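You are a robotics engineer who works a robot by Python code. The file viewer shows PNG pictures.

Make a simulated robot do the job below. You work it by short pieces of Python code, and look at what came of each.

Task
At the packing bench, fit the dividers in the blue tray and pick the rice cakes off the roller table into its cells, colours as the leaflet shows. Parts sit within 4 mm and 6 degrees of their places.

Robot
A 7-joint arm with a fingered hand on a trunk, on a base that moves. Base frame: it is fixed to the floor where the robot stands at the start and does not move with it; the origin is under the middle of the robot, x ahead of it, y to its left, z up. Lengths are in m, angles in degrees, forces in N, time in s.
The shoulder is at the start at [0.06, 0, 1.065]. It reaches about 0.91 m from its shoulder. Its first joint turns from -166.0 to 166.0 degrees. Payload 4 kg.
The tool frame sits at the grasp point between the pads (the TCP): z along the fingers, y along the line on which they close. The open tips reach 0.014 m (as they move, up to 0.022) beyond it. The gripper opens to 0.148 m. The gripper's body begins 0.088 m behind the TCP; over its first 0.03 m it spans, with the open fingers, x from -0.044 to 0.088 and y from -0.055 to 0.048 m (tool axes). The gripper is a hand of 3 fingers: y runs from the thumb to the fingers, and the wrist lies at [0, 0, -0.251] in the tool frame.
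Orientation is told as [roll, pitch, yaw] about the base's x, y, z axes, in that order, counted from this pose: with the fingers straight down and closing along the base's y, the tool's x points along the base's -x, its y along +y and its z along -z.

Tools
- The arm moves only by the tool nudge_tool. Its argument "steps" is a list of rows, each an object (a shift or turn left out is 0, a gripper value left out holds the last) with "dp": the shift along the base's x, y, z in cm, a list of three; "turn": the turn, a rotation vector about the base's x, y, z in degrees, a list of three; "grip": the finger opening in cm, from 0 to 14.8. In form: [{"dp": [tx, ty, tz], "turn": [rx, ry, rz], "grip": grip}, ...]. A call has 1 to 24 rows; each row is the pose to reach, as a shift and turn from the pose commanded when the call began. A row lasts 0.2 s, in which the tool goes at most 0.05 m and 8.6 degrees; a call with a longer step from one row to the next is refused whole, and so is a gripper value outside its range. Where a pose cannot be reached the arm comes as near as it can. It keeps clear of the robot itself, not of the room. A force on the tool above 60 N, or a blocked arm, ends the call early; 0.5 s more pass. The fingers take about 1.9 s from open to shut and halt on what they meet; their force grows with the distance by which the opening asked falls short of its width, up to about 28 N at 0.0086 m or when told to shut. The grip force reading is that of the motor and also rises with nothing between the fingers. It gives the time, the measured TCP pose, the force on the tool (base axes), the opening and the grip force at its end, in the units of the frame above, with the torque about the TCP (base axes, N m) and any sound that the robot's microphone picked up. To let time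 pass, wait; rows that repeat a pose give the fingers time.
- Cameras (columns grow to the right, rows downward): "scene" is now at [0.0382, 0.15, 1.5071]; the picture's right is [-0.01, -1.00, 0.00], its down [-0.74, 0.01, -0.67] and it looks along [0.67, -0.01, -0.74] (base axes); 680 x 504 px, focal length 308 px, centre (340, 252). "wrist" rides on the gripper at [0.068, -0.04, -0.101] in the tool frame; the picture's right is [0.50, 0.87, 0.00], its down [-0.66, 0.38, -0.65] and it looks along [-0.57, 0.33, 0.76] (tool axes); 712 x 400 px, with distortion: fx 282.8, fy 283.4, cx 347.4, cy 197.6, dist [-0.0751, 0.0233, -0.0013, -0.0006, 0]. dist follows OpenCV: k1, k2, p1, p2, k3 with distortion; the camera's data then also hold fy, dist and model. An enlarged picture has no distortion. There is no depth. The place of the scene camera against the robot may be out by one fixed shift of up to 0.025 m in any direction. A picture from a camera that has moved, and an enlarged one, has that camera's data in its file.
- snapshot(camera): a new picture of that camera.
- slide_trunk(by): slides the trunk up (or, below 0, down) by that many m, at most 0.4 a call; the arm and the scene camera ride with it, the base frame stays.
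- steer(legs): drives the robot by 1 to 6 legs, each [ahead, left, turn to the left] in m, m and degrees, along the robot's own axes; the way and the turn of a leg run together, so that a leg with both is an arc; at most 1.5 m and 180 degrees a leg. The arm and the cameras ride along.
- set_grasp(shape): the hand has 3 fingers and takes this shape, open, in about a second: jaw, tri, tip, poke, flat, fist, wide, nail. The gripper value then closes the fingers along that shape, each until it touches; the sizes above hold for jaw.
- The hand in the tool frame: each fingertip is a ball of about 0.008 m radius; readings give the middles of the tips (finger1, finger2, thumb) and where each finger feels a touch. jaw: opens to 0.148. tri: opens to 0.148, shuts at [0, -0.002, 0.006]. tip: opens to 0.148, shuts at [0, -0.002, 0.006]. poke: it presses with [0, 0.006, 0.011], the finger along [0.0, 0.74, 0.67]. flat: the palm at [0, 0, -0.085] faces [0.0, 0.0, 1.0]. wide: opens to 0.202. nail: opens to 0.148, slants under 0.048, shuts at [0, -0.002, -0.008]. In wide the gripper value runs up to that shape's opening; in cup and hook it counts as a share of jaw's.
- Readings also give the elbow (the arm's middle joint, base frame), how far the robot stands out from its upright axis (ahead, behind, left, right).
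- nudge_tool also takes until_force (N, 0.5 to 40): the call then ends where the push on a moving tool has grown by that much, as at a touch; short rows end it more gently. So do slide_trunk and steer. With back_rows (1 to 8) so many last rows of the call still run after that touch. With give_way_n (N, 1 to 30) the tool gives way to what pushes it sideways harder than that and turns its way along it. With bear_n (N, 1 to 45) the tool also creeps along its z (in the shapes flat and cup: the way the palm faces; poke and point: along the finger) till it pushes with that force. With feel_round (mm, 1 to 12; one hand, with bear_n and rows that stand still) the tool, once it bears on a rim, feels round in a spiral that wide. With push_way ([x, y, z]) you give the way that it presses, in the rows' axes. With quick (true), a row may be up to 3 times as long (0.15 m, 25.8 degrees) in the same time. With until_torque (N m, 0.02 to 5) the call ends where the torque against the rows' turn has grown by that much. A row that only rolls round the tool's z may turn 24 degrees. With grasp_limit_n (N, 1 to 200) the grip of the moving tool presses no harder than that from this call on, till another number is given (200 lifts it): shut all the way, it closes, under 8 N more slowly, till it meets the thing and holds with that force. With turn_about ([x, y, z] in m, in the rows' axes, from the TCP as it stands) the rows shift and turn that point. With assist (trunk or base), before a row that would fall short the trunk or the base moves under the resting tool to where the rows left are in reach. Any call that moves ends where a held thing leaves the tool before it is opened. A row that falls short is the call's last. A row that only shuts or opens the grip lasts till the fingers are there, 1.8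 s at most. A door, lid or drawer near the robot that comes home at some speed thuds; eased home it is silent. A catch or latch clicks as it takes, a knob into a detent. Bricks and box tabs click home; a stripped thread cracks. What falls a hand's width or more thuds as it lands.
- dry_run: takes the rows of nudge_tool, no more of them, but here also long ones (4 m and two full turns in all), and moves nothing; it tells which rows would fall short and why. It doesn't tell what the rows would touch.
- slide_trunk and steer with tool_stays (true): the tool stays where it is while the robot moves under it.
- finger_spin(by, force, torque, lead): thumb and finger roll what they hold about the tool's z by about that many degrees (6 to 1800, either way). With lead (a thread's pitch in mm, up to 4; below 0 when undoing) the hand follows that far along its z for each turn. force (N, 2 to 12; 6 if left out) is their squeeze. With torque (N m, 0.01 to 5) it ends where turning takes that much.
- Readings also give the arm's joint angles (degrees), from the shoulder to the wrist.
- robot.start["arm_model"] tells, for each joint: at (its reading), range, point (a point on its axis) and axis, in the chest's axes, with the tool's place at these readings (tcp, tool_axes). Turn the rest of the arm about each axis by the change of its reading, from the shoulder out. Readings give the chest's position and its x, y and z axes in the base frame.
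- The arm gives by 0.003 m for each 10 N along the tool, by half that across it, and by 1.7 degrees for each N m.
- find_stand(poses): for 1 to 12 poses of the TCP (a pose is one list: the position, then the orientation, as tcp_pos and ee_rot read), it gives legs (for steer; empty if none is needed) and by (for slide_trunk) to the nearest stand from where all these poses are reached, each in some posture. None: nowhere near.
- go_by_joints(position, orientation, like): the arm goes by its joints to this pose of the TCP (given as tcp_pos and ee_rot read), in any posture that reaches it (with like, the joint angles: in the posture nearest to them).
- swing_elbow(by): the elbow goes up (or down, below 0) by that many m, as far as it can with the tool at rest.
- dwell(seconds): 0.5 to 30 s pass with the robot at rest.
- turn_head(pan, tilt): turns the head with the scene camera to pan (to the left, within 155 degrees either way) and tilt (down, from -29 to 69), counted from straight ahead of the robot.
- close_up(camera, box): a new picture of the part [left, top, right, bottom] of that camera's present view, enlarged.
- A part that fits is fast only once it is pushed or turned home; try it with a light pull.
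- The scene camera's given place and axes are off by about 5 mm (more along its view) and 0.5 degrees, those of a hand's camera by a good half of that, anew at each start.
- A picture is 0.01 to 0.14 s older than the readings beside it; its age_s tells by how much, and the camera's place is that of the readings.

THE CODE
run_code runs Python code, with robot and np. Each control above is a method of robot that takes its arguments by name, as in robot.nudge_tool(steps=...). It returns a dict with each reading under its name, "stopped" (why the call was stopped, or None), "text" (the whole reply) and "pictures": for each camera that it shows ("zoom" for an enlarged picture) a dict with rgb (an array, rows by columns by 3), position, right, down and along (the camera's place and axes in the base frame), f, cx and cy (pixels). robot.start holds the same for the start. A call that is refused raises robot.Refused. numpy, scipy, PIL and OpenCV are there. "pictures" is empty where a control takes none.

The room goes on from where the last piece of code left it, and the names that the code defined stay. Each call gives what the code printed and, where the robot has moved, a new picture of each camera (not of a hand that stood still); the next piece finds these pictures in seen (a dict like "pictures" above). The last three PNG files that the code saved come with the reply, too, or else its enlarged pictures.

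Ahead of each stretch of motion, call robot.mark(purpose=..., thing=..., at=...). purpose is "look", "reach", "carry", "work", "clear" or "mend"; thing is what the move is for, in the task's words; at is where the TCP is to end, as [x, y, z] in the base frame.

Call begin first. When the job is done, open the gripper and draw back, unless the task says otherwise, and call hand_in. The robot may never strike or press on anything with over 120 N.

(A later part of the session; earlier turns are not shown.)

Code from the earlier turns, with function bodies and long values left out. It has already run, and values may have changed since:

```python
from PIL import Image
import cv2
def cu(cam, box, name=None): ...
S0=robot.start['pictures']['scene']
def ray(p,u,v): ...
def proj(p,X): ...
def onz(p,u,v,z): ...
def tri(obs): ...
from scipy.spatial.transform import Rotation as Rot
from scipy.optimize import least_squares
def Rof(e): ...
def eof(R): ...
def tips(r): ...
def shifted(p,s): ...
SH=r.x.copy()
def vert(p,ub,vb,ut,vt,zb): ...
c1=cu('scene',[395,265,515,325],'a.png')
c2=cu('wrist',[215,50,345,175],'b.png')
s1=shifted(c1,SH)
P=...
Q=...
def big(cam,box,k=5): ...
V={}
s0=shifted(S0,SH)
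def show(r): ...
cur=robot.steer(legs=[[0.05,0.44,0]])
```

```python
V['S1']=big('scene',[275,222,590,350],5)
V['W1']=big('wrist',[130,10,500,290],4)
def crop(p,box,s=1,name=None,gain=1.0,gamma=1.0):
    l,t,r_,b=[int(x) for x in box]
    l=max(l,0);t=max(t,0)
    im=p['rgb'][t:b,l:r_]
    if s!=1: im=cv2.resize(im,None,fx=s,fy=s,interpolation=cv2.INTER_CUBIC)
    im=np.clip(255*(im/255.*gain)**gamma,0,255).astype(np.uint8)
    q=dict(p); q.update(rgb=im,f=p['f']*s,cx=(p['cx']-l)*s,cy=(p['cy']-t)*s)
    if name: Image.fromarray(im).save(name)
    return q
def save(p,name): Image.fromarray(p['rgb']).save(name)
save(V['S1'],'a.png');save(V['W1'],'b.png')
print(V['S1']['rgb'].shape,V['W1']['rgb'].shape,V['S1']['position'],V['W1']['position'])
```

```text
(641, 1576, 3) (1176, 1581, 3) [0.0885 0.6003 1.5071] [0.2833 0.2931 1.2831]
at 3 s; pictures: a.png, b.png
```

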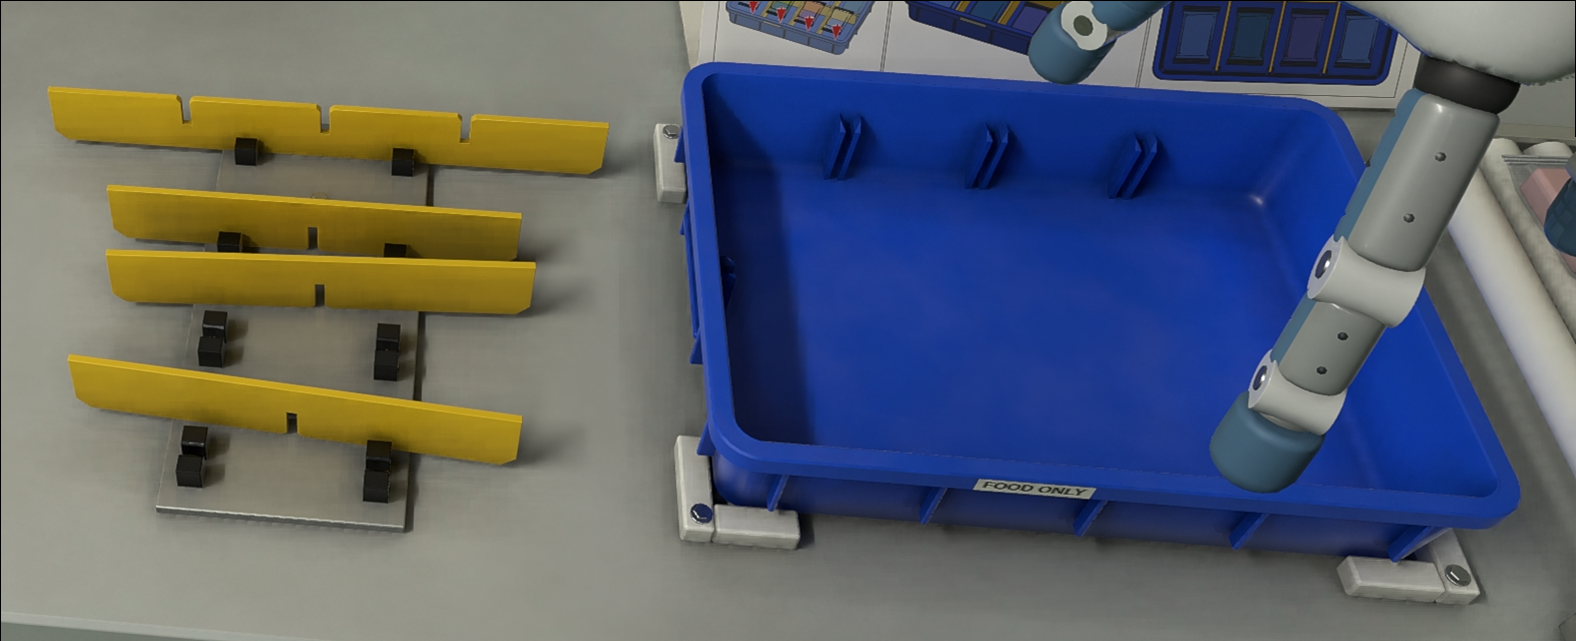

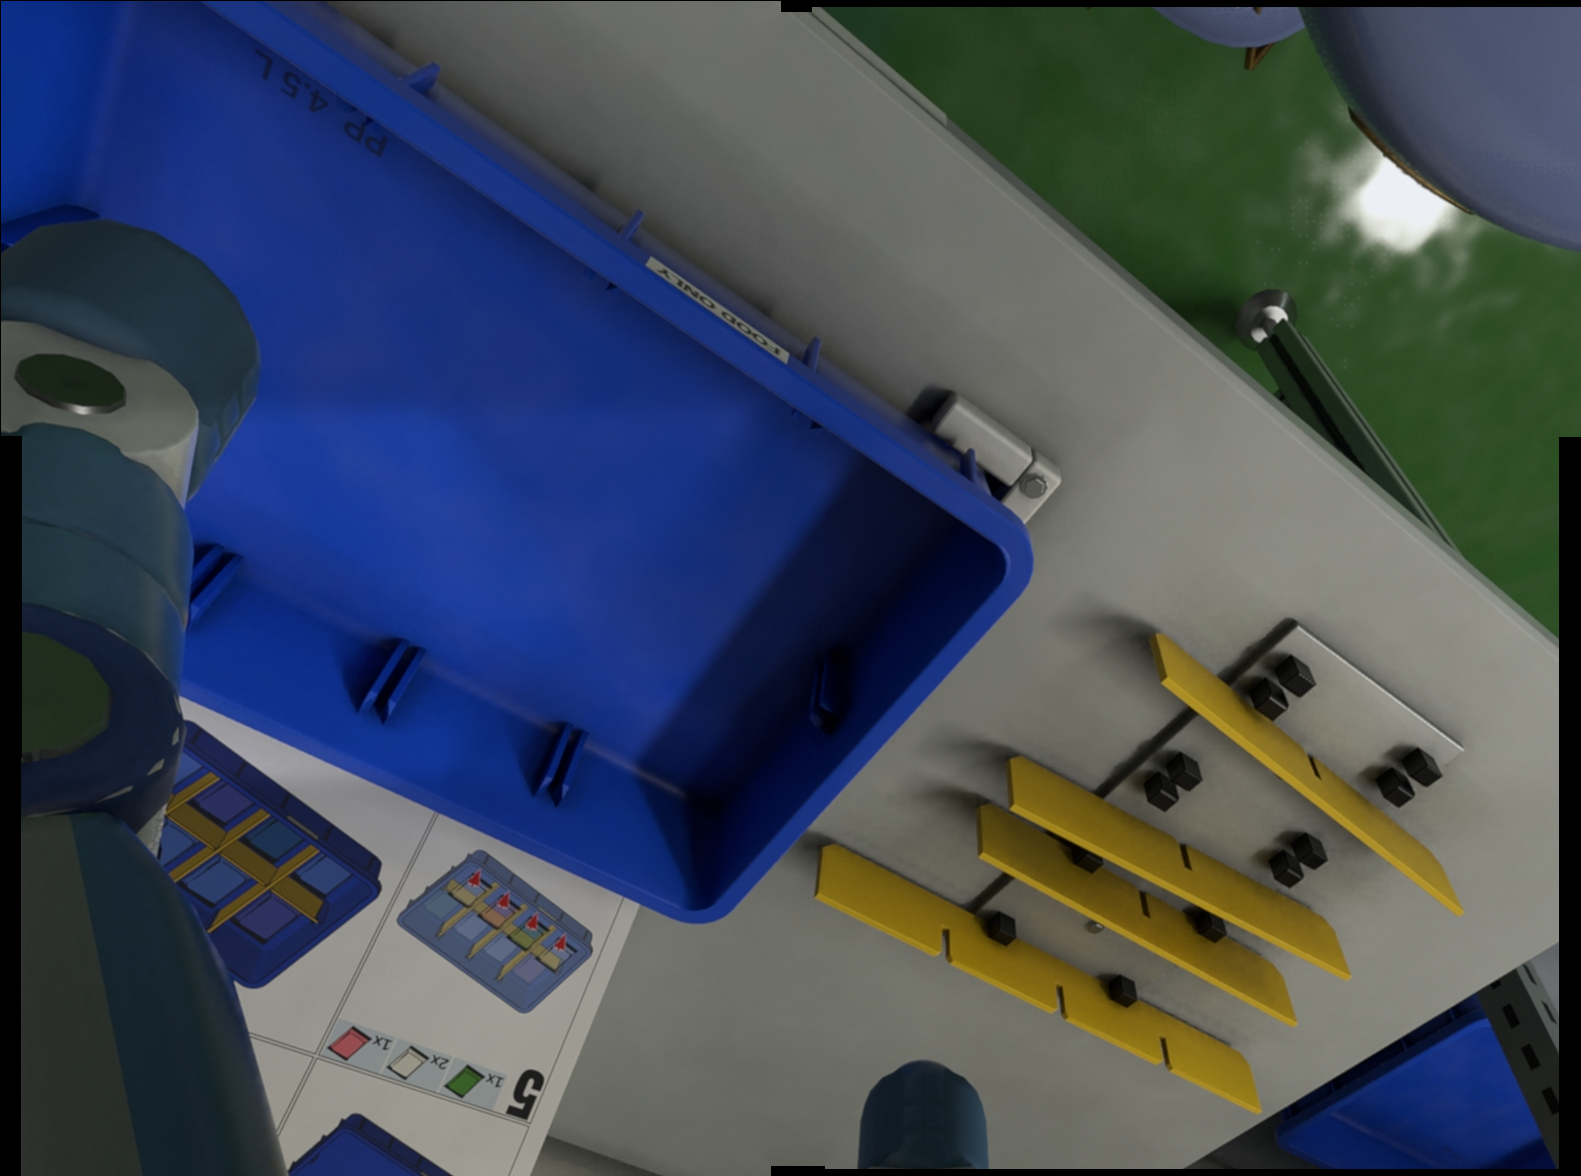

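```python
crop(V['S0'],[0,0,1450,700],1,'a.png'); crop(V['S0'],[1300,50,2400,801],1,'b.png');
```

```text
at 3 s; pictures: a.png, b.png
```

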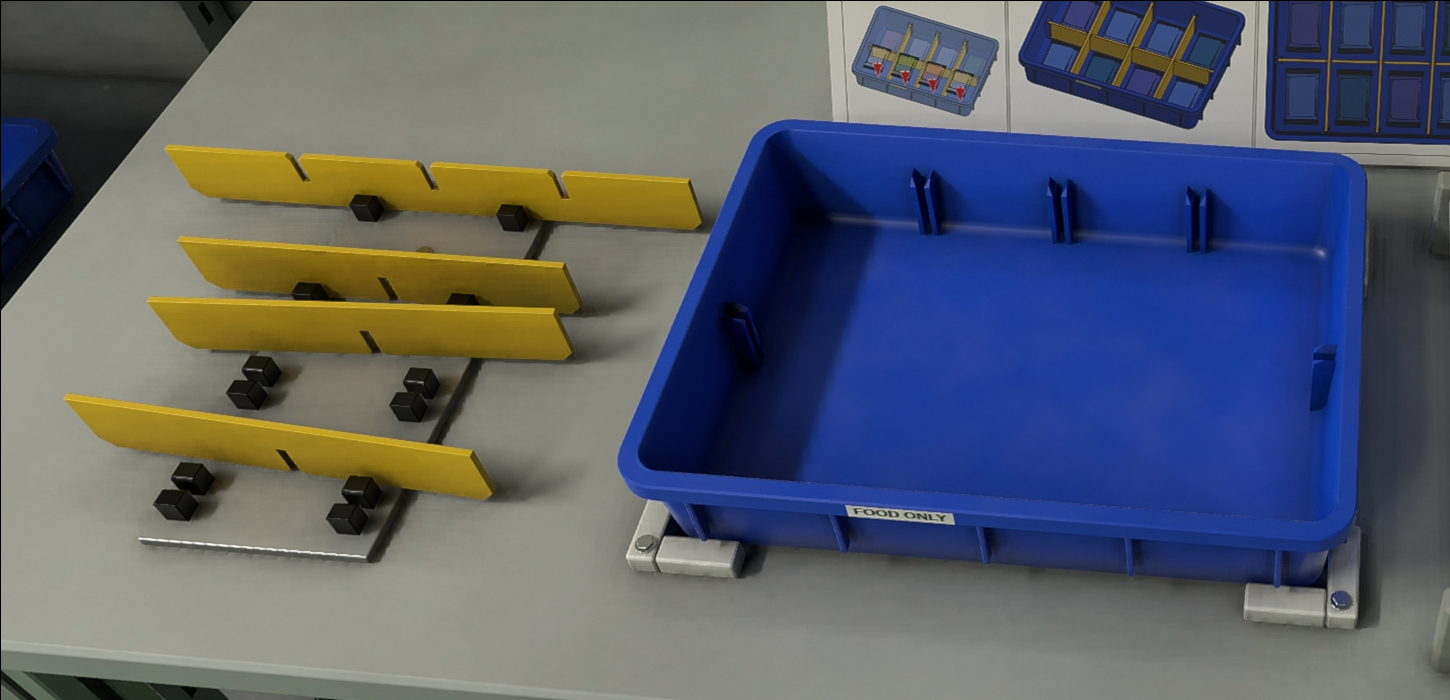

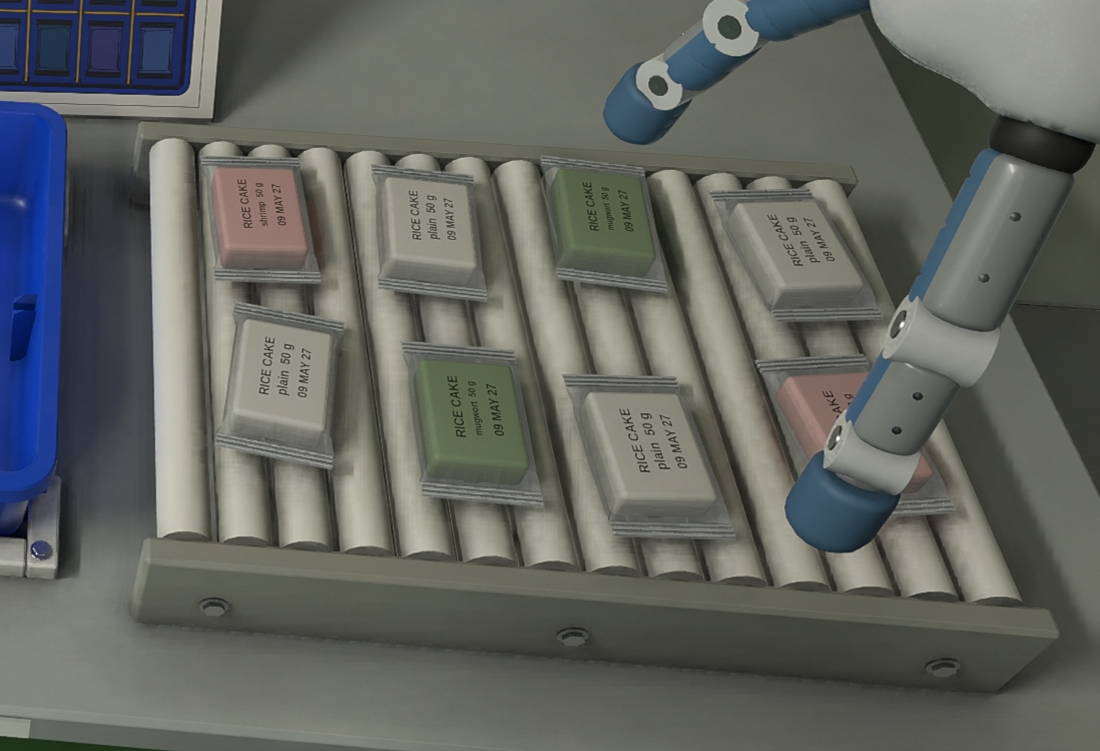

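```python
OBS={
'L_l':{'S0':(166,147),'S1':(49,88),'W1':(1260,1110)},'L_r':{'S0':(690,179),'S1':(608,123),'W1':(816,897)},
's1_l':{'S0':(178,238),'S1':(108,186),'W1':(1297,1023)},'s1_r':{'S0':(564,263),'S1':(521,214),'W1':(979,853)},
's2_l':{'S0':(148,298),'S1':(107,251),'W1':(1350,976)},'s2_r':{'S0':(554,309),'S1':(535,263),'W1':(1009,806)},
's3_l':{'S0':(65,396),'S1':(68,356),'W1':(1463,912)},'s3_r':{'S0':(472,451),'S1':(521,417),'W1':(1162,683)},
'bNL':{'S0':(646,542),'S1':(701,512),'W1':(1035,486)},'bNR':{'S0':(1341,599),'S1':(1458,574),'W0':(1138,585)},
'pl_l':{'S0':(139,538),'S1':(156,508),'W1':(1463,749)},'pl_r':{'S0':(369,557),'S1':(404,527),'W1':(1297,622)},
'gF1a':{'S0':(916,169),'S1':(841,115),'W1':(559,804),'W0':(1159,1089)},
'gF2a':{'S0':(1051,177),'S1':(989,122),'W1':(384,724),'W0':(1063,1046)},
'gF3a':{'S0':(1189,186),'S1':(1139,133),'W0':(961,996)},
'lab_tl':{'S0':(846,505),'S1':(978,478),'W1':(784,364)},'lab_tr':{'S0':(954,513),'S1':(1094,488),'W1':(645,265)},
'rb1':{'S0':(1513,657),'W0':(1051,445)},'rb2':{'S0':(1872,687),'W0':(700,181)},
'w2a':{'S0':(1863,425),'W0':(518,487)},'w2b':{'S0':(1977,427),'W0':(367,410)},'w2c':{'S0':(2036,588),'W0':(457,183)},'w2d':{'S0':(1913,586),'W0':(621,280)},
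'g1a':{'S0':(1702,392),'W0':(678,616)},'g1b':{'S0':(1814,400),'W0':(553,543)},'g1c':{'S0':(1844,555),'W0':(677,366)},'g1d':{'S0':(1723,545),'W0':(808,455)},
}
def montage(items,name,R=24,s=4,cols=8,gamma=0.8):
    T=[]
    for lab,p,u,v,*ex in items:
        M=np.array([[s,0,-(u-R)*s+0.5*(s-1)],[0,s,-(v-R)*s+0.5*(s-1)]],float)
        im=cv2.warpAffine(p['rgb'],M,(2*R*s,2*R*s),flags=cv2.INTER_CUBIC)
        im=(255*(im/255.)**gamma).astype(np.uint8).copy(); c=R*s
        for a,b in [((c-14,c),(c-4,c)),((c+4,c),(c+14,c)),((c,c-14),(c,c-4)),((c,c+4),(c,c+14))]: cv2.line(im,a,b,(255,0,0),1)
        cv2.putText(im,lab,(2,12),0,0.45,(255,255,255),1); T.append(im)
    while len(T)%cols: T.append(T[0]*0)
    Image.fromarray(np.vstack([np.hstack(T[i:i+cols]) for i in range(0,len(T),cols)])).save(name)
CAL={'scene':np.r_[SH,0,0,0],'wrist':np.zeros(6)}; VC={}
def corr(p,c=None,vc=None):
    cam=p.get('cam','scene'); c=CAL[cam] if c is None else c
    A=np.c_[p['right'],p['down'],p['along']]
    pos=np.array(p['position'])+(c[:3] if cam=='scene' else A@c[:3])
    A=A@Rot.from_rotvec(c[3:]).as_matrix()
    if vc is not None: pos=pos+vc[:3]; A=Rot.from_rotvec(vc[3:]).as_matrix()@A
    q=dict(p); q.update(position=pos,right=A[:,0],down=A[:,1],along=A[:,2]); return q
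def C(k): return corr(V[k],None,VC.get(k))
EXTRA=[]
def BA(verbose=True):
    global PT
    names=[n for n in OBS if len(OBS[n])>1]; views=sorted({v for n in names for v in OBS[n]})
    X0=[tri([(C(v),*uv) for v,uv in OBS[n].items()])[0] for n in names]
    x0=np.r_[CAL['scene'],CAL['wrist'],np.concatenate([VC.get(v,np.zeros(6)) for v in views]),np.ravel(X0)]
    nv=len(views)
    def f(x,det=False):
        cs={'scene':x[:6],'wrist':x[6:12]}; vc=x[12:12+6*nv].reshape(-1,6); X=x[12+6*nv:].reshape(-1,3)
        res=[];D={}
        for j,v in enumerate(views):
            p=corr(V[v],cs[V[v]['cam']],vc[j]); idx=[i for i,n in enumerate(names) if v in OBS[n]]
            e=proj(p,X[idx])-np.array([OBS[names[i]][v] for i in idx]); res.append(e.ravel()/1.3)
            for i,ee in zip(idx,e): D[(names[i],v)]=ee
        res+= [x[:3]/0.015,x[3:6]/np.radians(0.5),x[6:9]/0.002,x[9:12]/np.radians(0.3),(vc[:,:3]/0.0005).ravel(),(vc[:,3:]/np.radians(0.08)).ravel()]
        P=dict(zip(names,X))
        for g in EXTRA: res.append(np.atleast_1d(g(P,cs)))
        return (D,P) if det else np.concatenate(res)
    r=least_squares(f,x0,x_scale=0.001,loss='soft_l1',f_scale=2)
    CAL['scene']=r.x[:6];CAL['wrist']=r.x[6:12]
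    for j,v in enumerate(views): VC[v]=r.x[12+6*j:18+6*j]
    D,PT=f(r.x,True)
    sd=np.sqrt(np.diag(np.linalg.inv(r.jac.T@r.jac)))
    print('scene',CAL['scene'][:3],np.degrees(CAL['scene'][3:]),'wrist',CAL['wrist'][:3],np.degrees(CAL['wrist'][3:]),'rms',np.sqrt(np.mean([e@e for e in D.values()])))
    print('big',{k:np.round(e,1) for k,e in D.items() if np.linalg.norm(e)>2.8})
    if verbose:
        for i,n in enumerate(names): print(n,PT[n],sd[12+6*nv+3*i:15+6*nv+3*i])
BA()
montage([(n+' '+v,V[v],*uv) for n in list(OBS)[:17] for v,uv in OBS[n].items()],'a.png',cols=9)
```

```text
scene [-0.0095  0.0093  0.0108] [-0.1751 -0.1989  0.1725] wrist [-0.0002 -0.0001  0.0002] [-0.0755  0.1705 -0.2403] rms 0.9134509007905652
big {}
L_l [0.6929 0.7634 0.8952] [0.0038 0.0029 0.0038]
L_r [0.6624 0.4498 0.8946] [0.0034 0.0027 0.0034]
s1_l [0.6176 0.7233 0.8964] [0.0035 0.0028 0.0035]
s1_r [0.5971 0.5043 0.8945] [0.0032 0.0026 0.0032]
s2_l [0.5734 0.7201 0.8964] [0.0034 0.0028 0.0034]
s2_r [0.5641 0.5003 0.8948] [0.0032 0.0026 0.0031]
s3_l [0.5085 0.7335 0.8961] [0.0033 0.0028 0.0033]
s3_r [0.4724 0.5164 0.8955] [0.003  0.0026 0.0029]
bNL [0.438  0.4316 0.8645] [0.003  0.0026 0.0028]
bNR [0.4027 0.0909 0.8636] [0.0029 0.0026 0.0026]
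pl_l [0.4497 0.6906 0.8549] [0.0033 0.0027 0.0032]
pl_r [0.437  0.5714 0.8549] [0.0031 0.0026 0.003 ]
gF1a [0.6651 0.3202 0.8969] [0.0032 0.0027 0.0032]
gF2a [0.6573 0.2409 0.8979] [0.0031 0.0027 0.0032]
gF3a [0.6472 0.1617 0.8987] [0.0031 0.0027 0.0031]
lab_tl [0.4241 0.3211 0.917 ] [0.0028 0.0025 0.0027]
lab_tr [0.4189 0.2712 0.9163] [0.0028 0.0025 0.0028]
rb1 [0.3669 0.0149 0.8709] [0.0029 0.0026 0.0028]
rb2 [ 0.3501 -0.1455  0.8705] [0.003  0.0025 0.0034]
w2a [ 0.4602 -0.159   0.9192] [0.0031 0.0025 0.0035]
w2b [ 0.4587 -0.2132  0.9187] [0.0032 0.0026 0.0039]
w2c [ 0.3735 -0.2094  0.9179] [0.003  0.0025 0.0038]
w2d [ 0.3752 -0.1559  0.9175] [0.0029 0.0024 0.0034]
g1a [ 0.481  -0.0866  0.9198] [0.003  0.0025 0.0031]
g1b [ 0.4757 -0.14    0.9189] [0.0031 0.0025 0.0034]
g1c [ 0.3904 -0.1291  0.9197] [0.0029 0.0024 0.0032]
g1d [ 0.3962 -0.0764  0.9198] [0.0028 0.0025 0.003 ]
at 3 s; pictures: a.png
```

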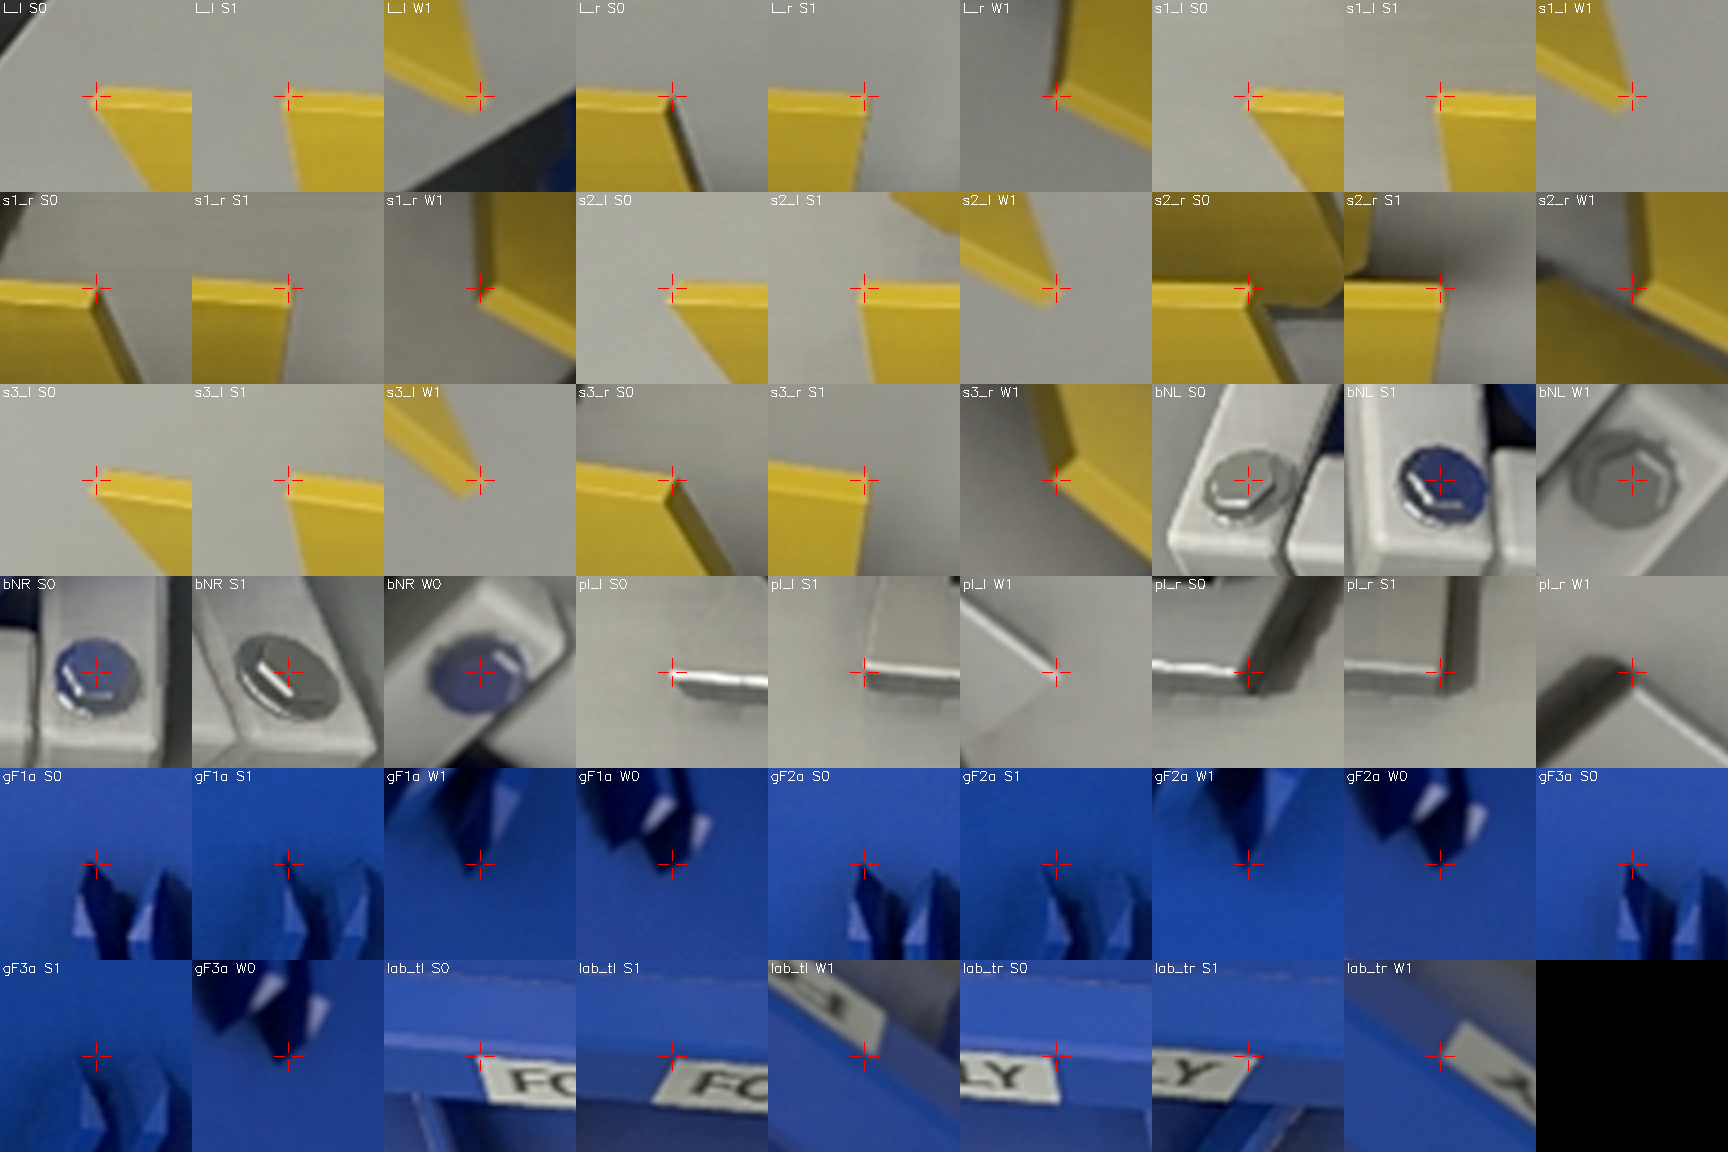

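```python
from scipy.interpolate import PchipInterpolator
CMD={'p':np.array([0.3517,0.3325,1.181]),'e':np.array([0.,0.,0.]),'g':14.8}
LOG=[]
def plan(wps,vmax=0.04,wmax=7.5,ease=True,nmin=2):
    # wps: list of (pos, yaw or euler, grip); smooth path through them
    P=[np.r_[CMD['p'],CMD['e'],CMD['g']]]
    for p,e,g in wps:
        e=np.array([0,0,e],float) if np.isscalar(e) else np.array(e,float)
        P.append(np.r_[p,e,P[-1][6] if g is None else g])
    P=np.array(P)
    d=np.maximum(np.maximum(np.linalg.norm(np.diff(P[:,:3],axis=0),axis=1)/vmax,np.linalg.norm(np.diff(P[:,3:6],axis=0),axis=1)/wmax),1e-3)
    s=np.r_[0,np.cumsum(d)]; F=PchipInterpolator(s,P,axis=0)
    ss=np.linspace(0,s[-1],600); Q=F(ss)
    c=np.r_[0,np.cumsum(np.maximum(np.maximum(np.linalg.norm(np.diff(Q[:,:3],axis=0),axis=1)/vmax,np.linalg.norm(np.diff(Q[:,3:6],axis=0),axis=1)/wmax),1e-7))]
    n=max(nmin,int(np.ceil(c[-1]+(1.6 if ease else 0))))
    w=np.ones(n)
    if ease and n>=4: w[0]=0.5; w[-1]=0.3; w[-2]=0.65
    t=np.cumsum(w)/w.sum()*c[-1]
    return F(np.interp(t,c,ss))
def rows_of(Q):
    Rc=Rot.from_euler('xyz',CMD['e'],degrees=True)
    return [{'dp':[float(x) for x in (q[:3]-CMD['p'])*100],'turn':[float(x) for x in np.degrees((Rot.from_euler('xyz',q[3:6],degrees=True)*Rc.inv()).as_rotvec())],'grip':float(np.clip(q[6],0,14.8))} for q in Q]
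def run(Q,**kw):
    global cur
    Q=np.atleast_2d(Q)
    for i in range(0,len(Q),24):
        q=Q[i:i+24]
        cur=robot.nudge_tool(steps=rows_of(q),**kw)
        CMD['g']=q[-1,6]
        if cur['stopped']:
            e=np.array(cur['ee_rot'],float); e[2]+=360*np.round((q[-1,5]-e[2])/360)
            CMD['p']=np.array(cur['tcp_pos']); CMD['e']=e; print('STOPPED',cur['stopped']); break
        CMD['p']=q[-1,:3].copy(); CMD['e']=q[-1,3:6].copy()
    LOG.append((CMD['p'].copy(),CMD['e'].copy(),cur['tcp_pos'],cur['ee_rot']))
    print('t',cur['time_s'],'tcp',cur['tcp_pos'],cur['ee_rot'],'err mm',np.round((np.array(cur['tcp_pos'])-CMD['p'])*1000,1),'F',cur['force'],'T',cur['torque'],'w',cur['width'],'gf',cur['grip_force'])
    return cur
def go(wps,vmax=0.04,wmax=7.5,ease=True,nmin=2,**kw): return run(plan(wps,vmax,wmax,ease,nmin),**kw)
def dry(wps): print(robot.dry_run(steps=rows_of(plan(wps)))['text'])
Lc=(PT['L_l']+PT['L_r'])/2
wp=[([0.56,0.53,1.09],-65,6),([Lc[0]+0.003,Lc[1],0.975],-95.55,4)]
print(len(plan(wp))); dry(wp); dry(wp+[([Lc[0]+0.003,Lc[1],0.889],-95.55,4)])
```

```text
15
every row is in reach
fingertips at the last pose, as now bent (base frame): [[0.728, 0.673, 0.97], [0.715, 0.531, 0.97], [0.599, 0.614, 0.97]]
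every row is in reach
fingertips at the last pose, as now bent (base frame): [[0.728, 0.673, 0.884], [0.715, 0.531, 0.884], [0.599, 0.614, 0.884]]
at 3 s; pictures: scene, wrist
```

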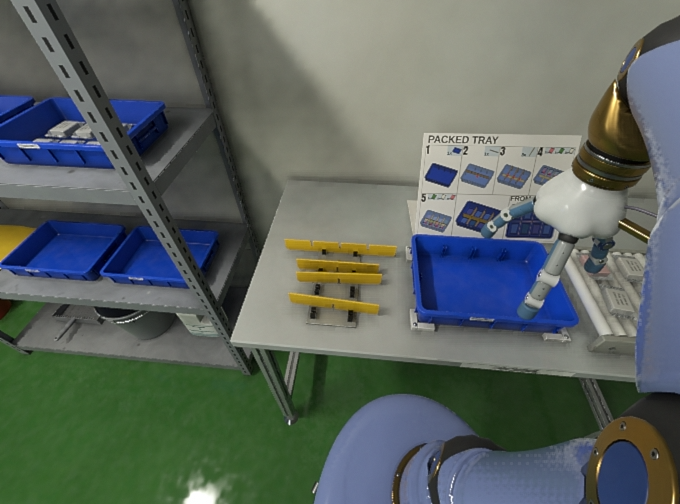

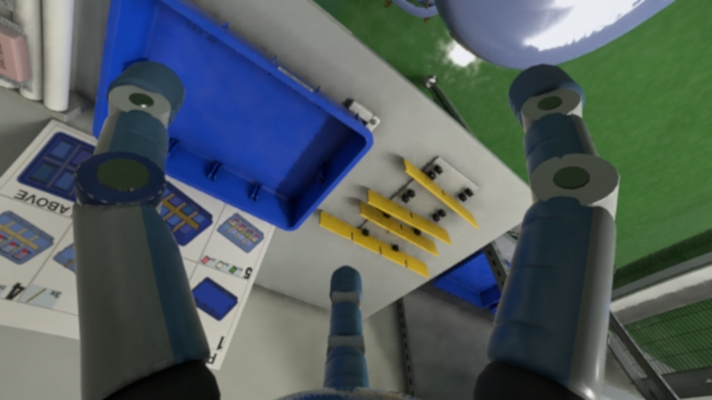

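```python
V['SH1']=big('scene',[470,160,640,330],5); ST={'SH1':dict(cur)}
robot.mark(purpose='reach',thing='long divider',at=[float(Lc[0]+0.003),float(Lc[1]),0.889])
go(wp); print(cur['text'])
def snapv(k,cam,box,z=4):
    V[k]=big(cam,box,z); ST[k]={a:b for a,b in cur.items() if a!='pictures'}; return V[k]
snapv('W2','wrist',[0,0,712,400],3); save(V['W2'],'a.png')
snapv('S2','scene',[270,110,420,330],5); save(V['S2'],'b.png')
```

```text
t 6.9 tcp [0.6803, 0.6059, 0.9758] [-0.1, -0.2, -95.6] err mm [-0.3 -0.7  0.8] F [0.1, -0.4, 0.0] T [-0.03, 0.0, 0.02] w 0.0362 gf 0.0
time_s: 6.9
tcp_pos: [0.6803, 0.6059, 0.9758]
ee_rot: [-0.1, -0.2, -95.6]
force: [0.1, -0.4, 0.0]
torque: [-0.03, 0.0, 0.02]
width: 0.0362
grip_force: 0.0
shape: jaw
fingertips: [[0.0169, 0.0102, 0.002], [-0.0176, 0.0099, 0.0037], [0.0, -0.0233, 0.0035]]
joint angles: [-5.8, 47.6, 19.9, 57.8, -15.2, 77.0, 28.6]
elbow: [0.3815, 0.4882, 1.2661]
joints allow a turn about the tool's z of: [160.0, -220.0]
trunk travel left (down, up): [-0.5, 0.09]
robot x, y, heading: [0.0481, 0.4471, -0.1]
stands out: [0.679, 0.303, 0.329, 0.279]
chest position: [0.05, 0.4501, 1.0657]
chest axes: [[1.0, 0.0, -0.0001], [0.0, 1.0, -0.0001], [0.0001, 0.0001, 1.0]]
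head pan, tilt: [-0.6, 47.7]
at 7 s; pictures: scene, wrist, b.png
```

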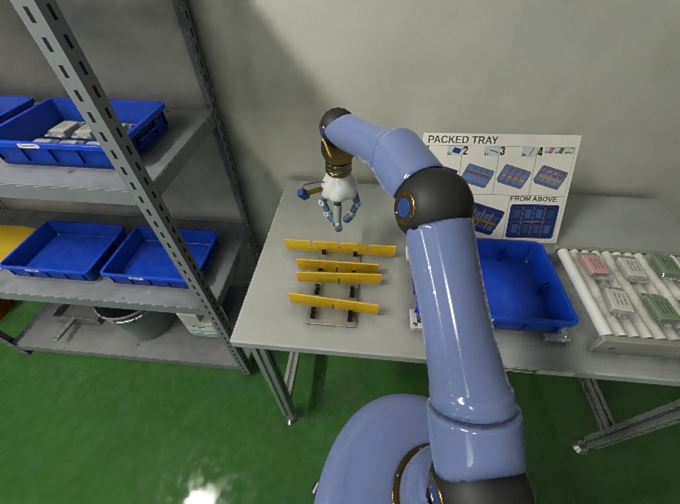

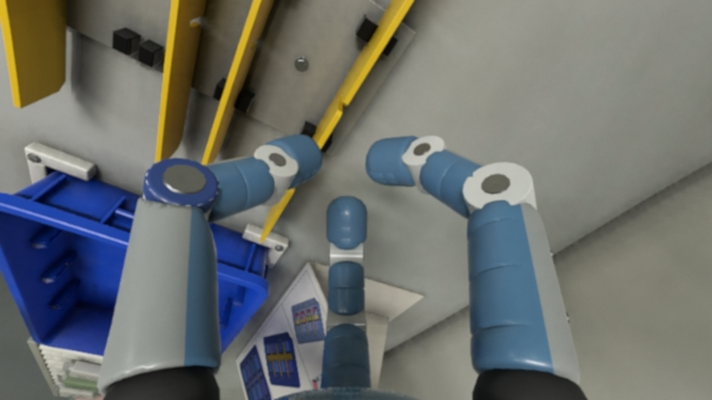

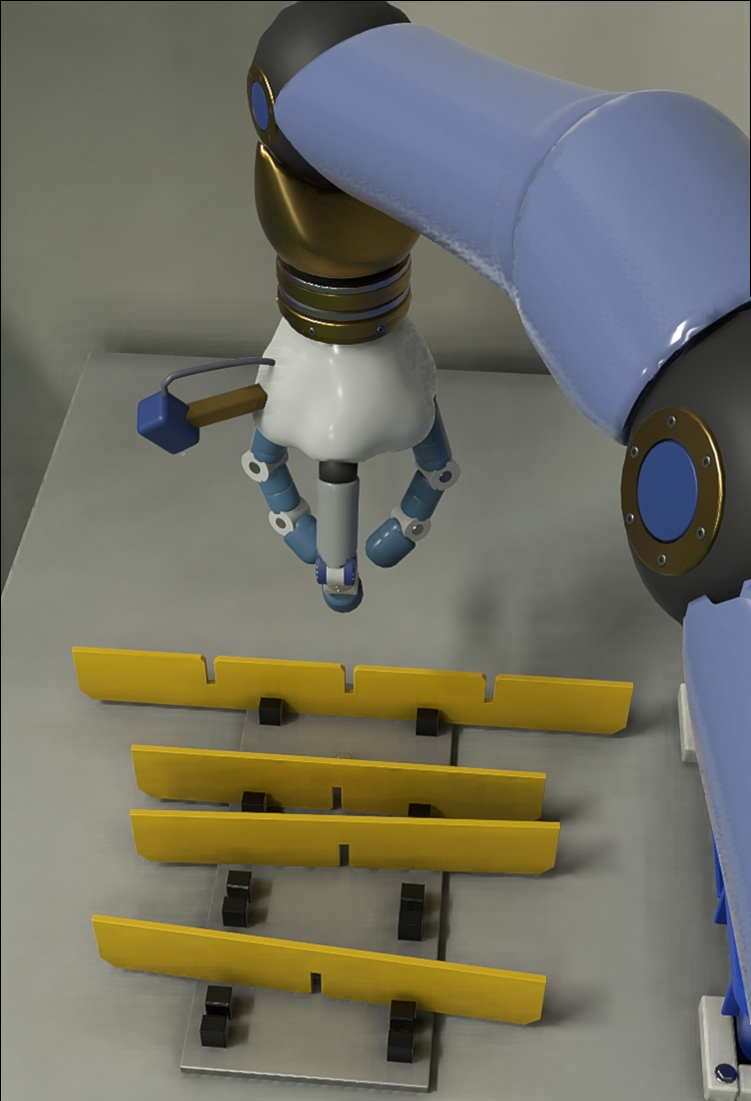

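```python
def draw(p,pts,name=None,labels=None,col=(255,0,0),im=None):
    im=p['rgb'].copy() if im is None else im
    for i,(u,v) in enumerate(proj(p,pts)):
        if abs(u)<1e4 and abs(v)<1e4:
            cv2.circle(im,(int(round(u)),int(round(v))),4,col,1)
            if labels: cv2.putText(im,labels[i],(int(u)+6,int(v)-4),0,0.5,col,1)
    if name: Image.fromarray(im).save(name)
    return im
w=crop(C('W2'),[0,0,1800,1300],1)
im=draw(w,np.array(list(PT.values())),None,list(PT)); draw(w,tips(cur),'a.png',col=(0,255,0),im=im)
s=crop(C('S2'),[200,400,500,640],4); draw(s,tips(cur),'b.png');
print(V['W2']['rgb'].shape)
```

```text
(1277, 2282, 3)
at 7 s; pictures: a.png, b.png
```

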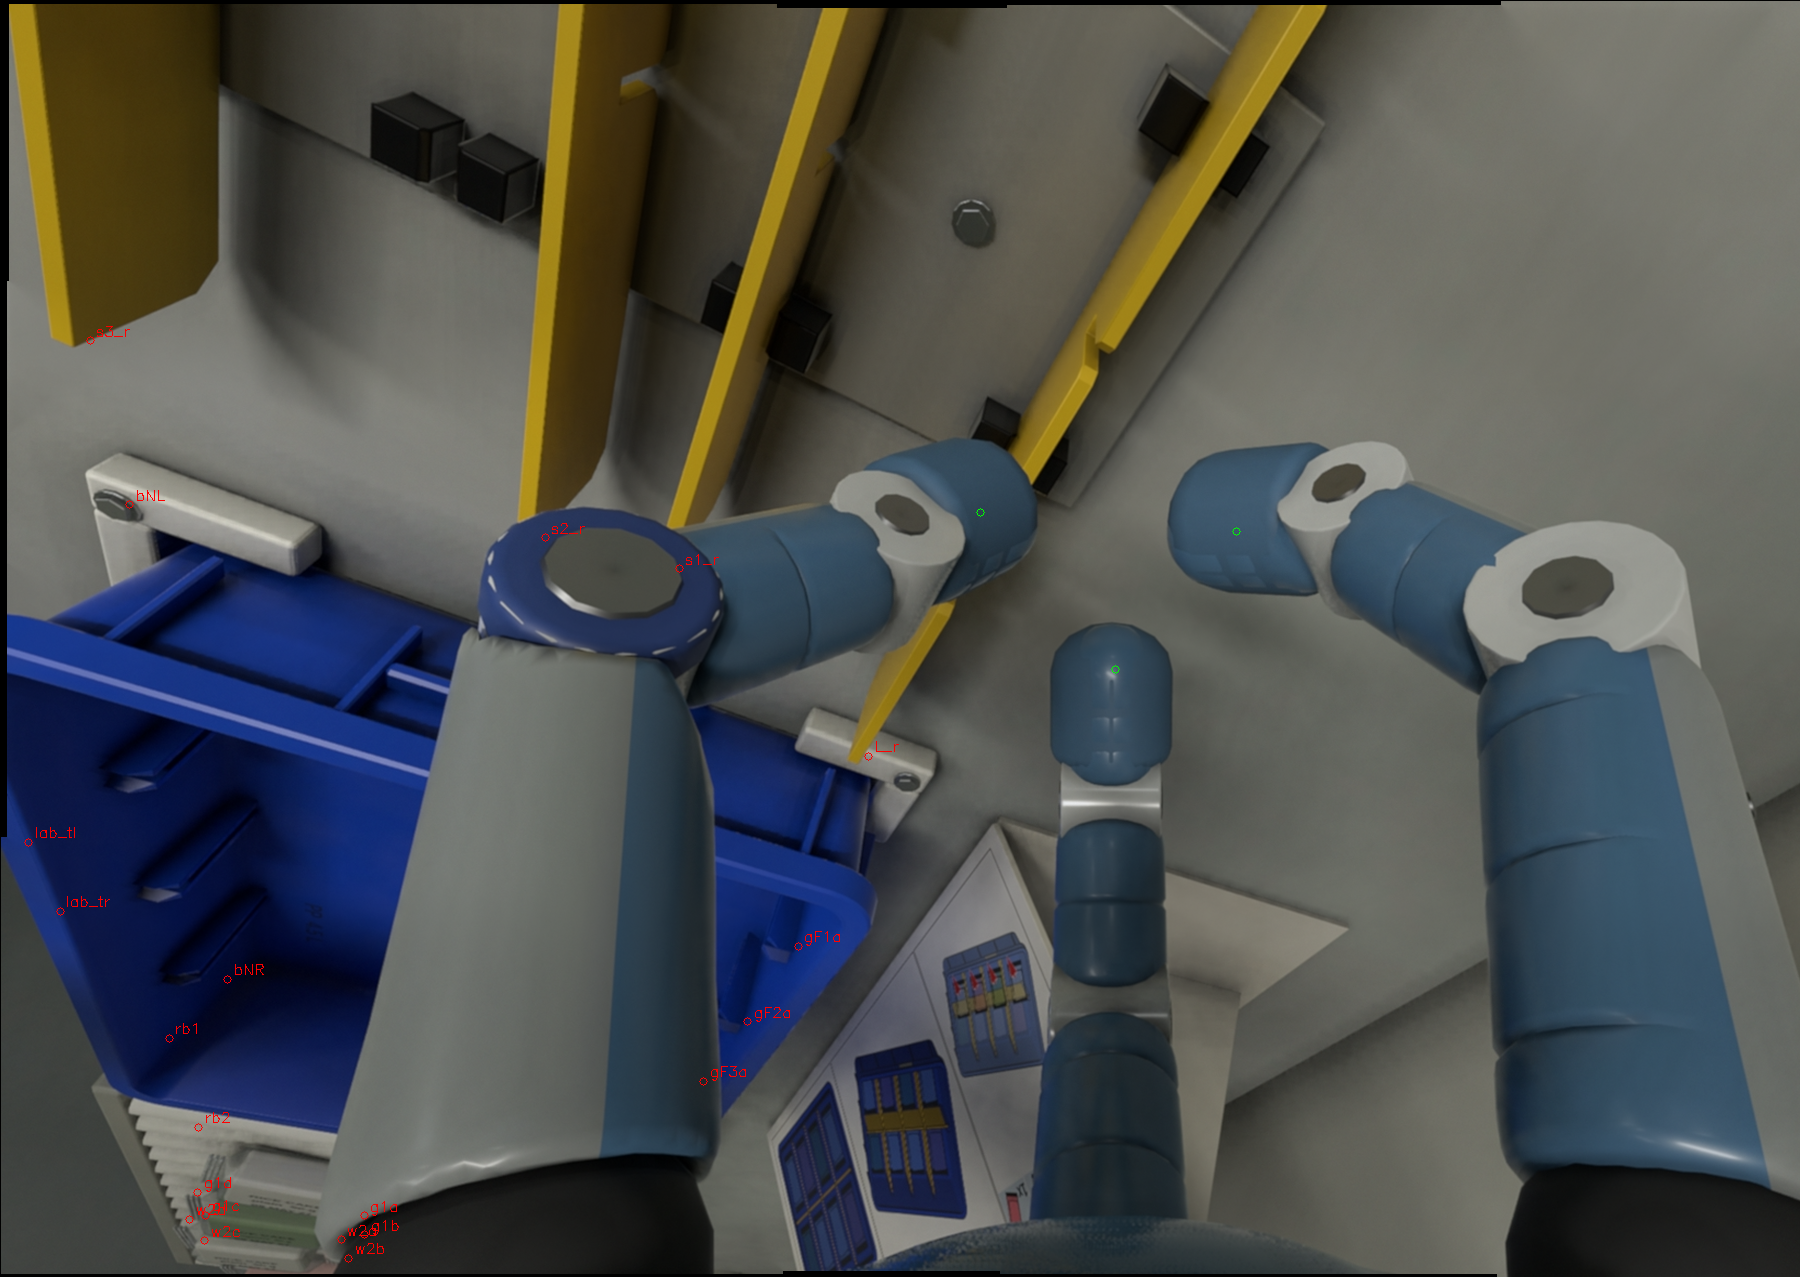

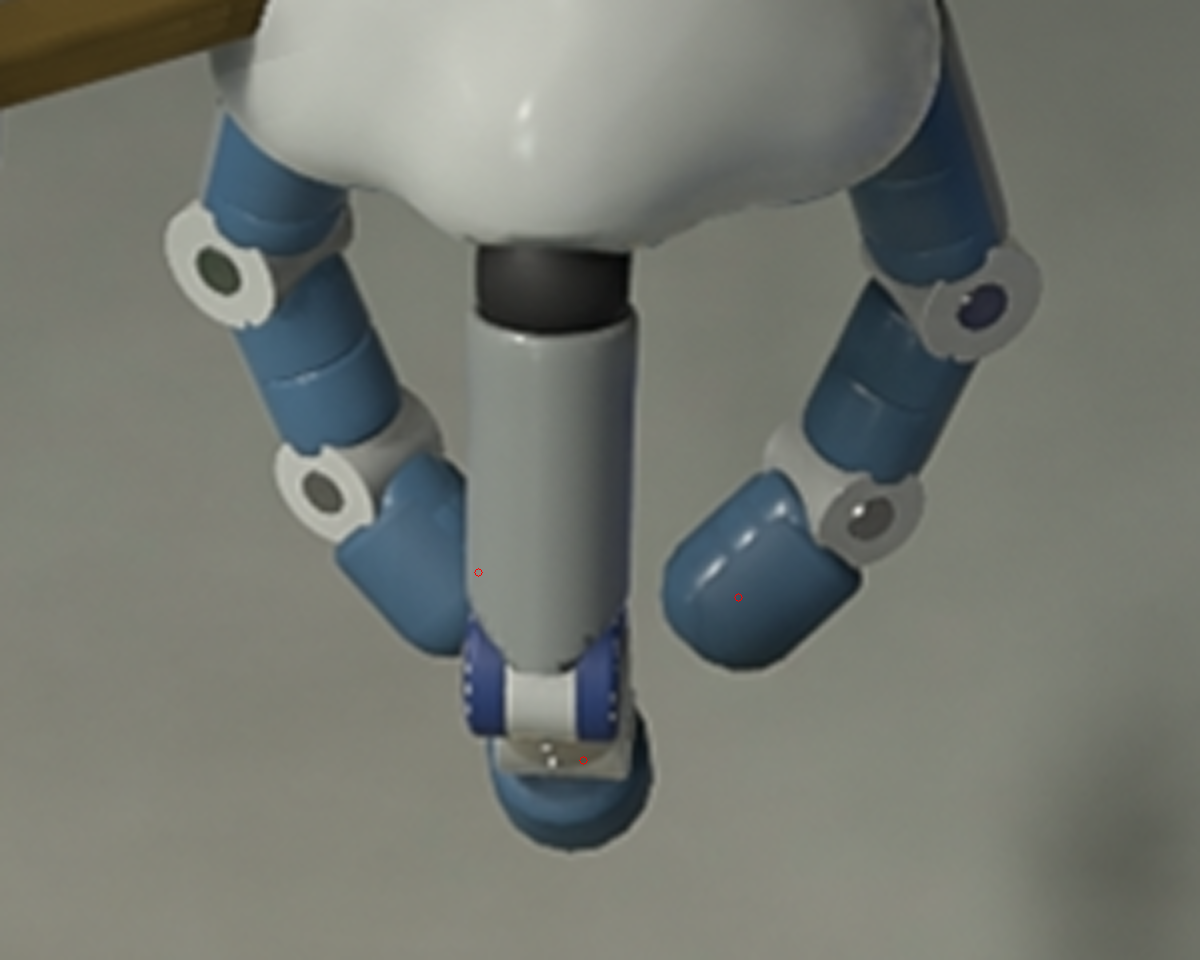

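```python
OBS['s3_r']['W2']=(63,342); OBS['L_r']['W2']=(854,762); OBS['bNL']['W2']=(113,504)
OBS['bFL']={'W2':(906,780),'S1':(672,131)}
OBS['rkb']={'W2':(972,216),'W1':(1096,927)}
OBS['Lslot2']={'S0':(426,161),'S1':(324,105),'W1':(1058,1011),'W2':(1097,361)}
OBS['lab_tl']['W1']=(785,363); OBS['lab_tl']['S1']=(979,479)
for n in ['L_l','L_r','s1_l','s1_r','s2_l','s2_r','s3_l','s3_r']:
    for v in ('S0','S1'):
        u,vv=OBS[n][v]; OBS[n][v]=(u,vv+0.7)
OBS['L_l']['W1']=(1259,1111.5);OBS['L_r']['W1']=(815.5,898);OBS['s1_l']['W1']=(1295.5,1024.5);OBS['s1_r']['W1']=(979,855);OBS['s2_l']['W1']=(1348.5,977.5);OBS['s2_r']['W1']=(1010,808.5);OBS['s3_l']['W1']=(1461,914);OBS['s3_r']['W1']=(1163.5,680.5)
tops=['L_l','L_r','s1_l','s1_r','s2_l','s2_r','s3_l','s3_r','Lslot2']
EXTRA[:]=[lambda P,cs: (np.array([P[n][2] for n in tops])-np.mean([P[n][2] for n in tops]))/0.0005, lambda P,cs:(np.array([P['bNL'][2],P['bFL'][2]])-P['bNR'][2])/0.0005]
BA()
montage([(n+' '+v,V[v],*uv) for n in ['s3_r','L_r','bNL','bFL','rkb','Lslot2'] for v,uv in OBS[n].items()],'a.png',cols=7,R=30)
```

```text
scene [-0.0117  0.0102  0.0107] [-0.0499 -0.1807  0.1906] wrist [ 0.0006 -0.0009 -0.0005] [-0.1701  0.2821 -0.2747] rms 0.9787158189464095
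big {('Lslot2', 'W1'): array([0.6, 3.4])}
L_l [0.6909 0.7634 0.8974] [0.0015 0.0015 0.0023]
L_r [0.6597 0.4501 0.8975] [0.0009 0.0009 0.0023]
s1_l [0.6166 0.7239 0.8975] [0.0014 0.0014 0.0023]
s1_r [0.5947 0.5046 0.8972] [0.0011 0.0009 0.0023]
s2_l [0.5723 0.7206 0.8974] [0.0013 0.0013 0.0023]
s2_r [0.5619 0.5009 0.8973] [0.0011 0.0009 0.0023]
s3_l [0.5074 0.7339 0.8973] [0.0013 0.0014 0.0023]
s3_r [0.4701 0.5165 0.8973] [0.001  0.001  0.0022]
bNL [0.4366 0.4323 0.8656] [0.001  0.0009 0.0023]
bNR [0.4011 0.092  0.8654] [0.0011 0.001  0.0023]
pl_l [0.4481 0.6907 0.8567] [0.0014 0.0014 0.0025]
pl_r [0.4355 0.5718 0.8565] [0.0013 0.0012 0.0025]
gF1a [0.6626 0.3211 0.8994] [0.0013 0.0008 0.0026]
gF2a [0.655  0.242  0.9002] [0.0012 0.0007 0.0026]
gF3a [0.645  0.1627 0.9011] [0.0012 0.0008 0.0026]
lab_tl [0.422  0.3218 0.9191] [0.0011 0.0008 0.0025]
lab_tr [0.4174 0.272  0.9179] [0.0011 0.0008 0.0026]
rb1 [0.3656 0.0161 0.8721] [0.0013 0.0011 0.0027]
rb2 [ 0.349  -0.1441  0.8715] [0.0015 0.0011 0.0031]
w2a [ 0.4586 -0.1575  0.9206] [0.0018 0.0011 0.0031]
w2b [ 0.457  -0.2115  0.9203] [0.002  0.0012 0.0034]
w2c [ 0.3723 -0.208   0.919 ] [0.0017 0.0012 0.0034]
w2d [ 0.374  -0.1546  0.9185] [0.0015 0.0011 0.0031]
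g1a [ 0.4795 -0.0853  0.9212] [0.0016 0.001  0.0029]
g1b [ 0.4741 -0.1385  0.9203] [0.0018 0.001  0.0031]
g1c [ 0.3892 -0.1278  0.9207] [0.0015 0.0011 0.003 ]
g1d [ 0.3949 -0.0751  0.9208] [0.0014 0.001  0.0028]
bFL [0.6831 0.406  0.8653] [0.0009 0.001  0.0024]
rkb [0.6405 0.6117 0.8584] [0.001  0.0011 0.0026]
Lslot2 [0.6762 0.6069 0.8969] [0.001  0.001  0.0023]
at 7 s; pictures: a.png
```

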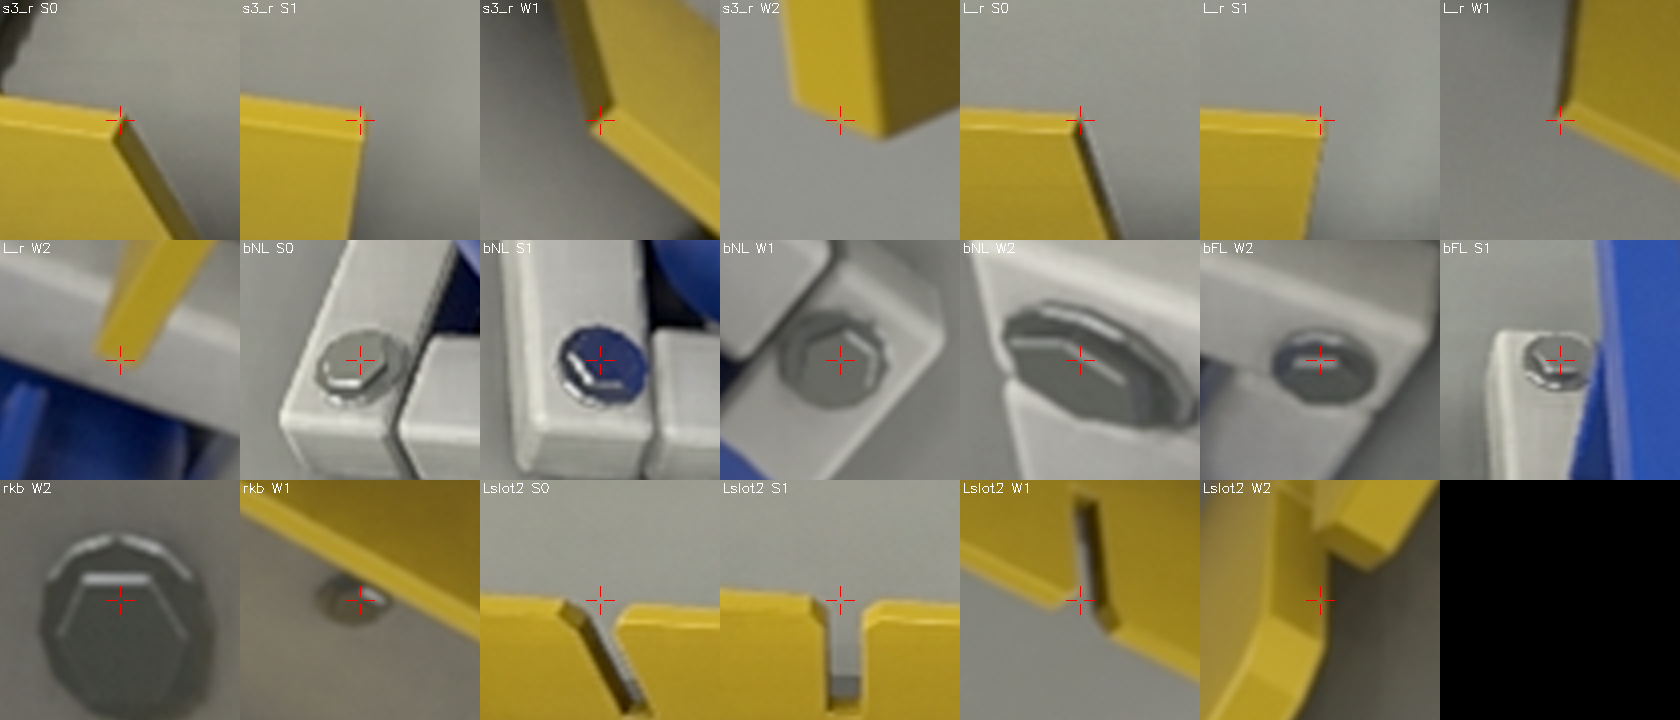

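```python
def ydir(yaw): a=np.radians(yaw); return np.array([-np.sin(a),np.cos(a),0])
def xdir(yaw): a=np.radians(yaw); return -np.array([np.cos(a),np.sin(a),0])
Lc=(PT['L_l']+PT['L_r'])/2; d=PT['L_l']-PT['L_r']; yawL=np.degrees(np.arctan2(d[1],d[0]))-180
G=Lc+0.004*ydir(yawL); G[2]=0.887; print(G,yawL)
robot.mark(purpose='reach',thing='long divider',at=G.tolist())
go([([G[0],G[1],0.93],yawL,5),(G,yawL,5)],vmax=0.025); print(cur['fingertips'])
snapv('W3','wrist',[180,20,560,300],3); save(V['W3'],'a.png')
snapv('S3','scene',[275,190,405,290],6); save(V['S3'],'b.png')
```

```text
[0.6793 0.6063 0.887 ] -95.7005913007622
t 8.6 tcp [0.6782, 0.6058, 0.8866] [0.0, -0.3, -95.5] err mm [-1.1 -0.5 -0.4] F [-0.2, -0.5, 0.2] T [-0.01, 0.01, -0.02] w 0.05 gf 0.0
[[0.0277, 0.0172, 0.0057], [-0.0278, 0.0162, 0.0062], [-0.0003, -0.0331, 0.0058]]
at 9 s; pictures: scene, wrist, a.png, b.png
```

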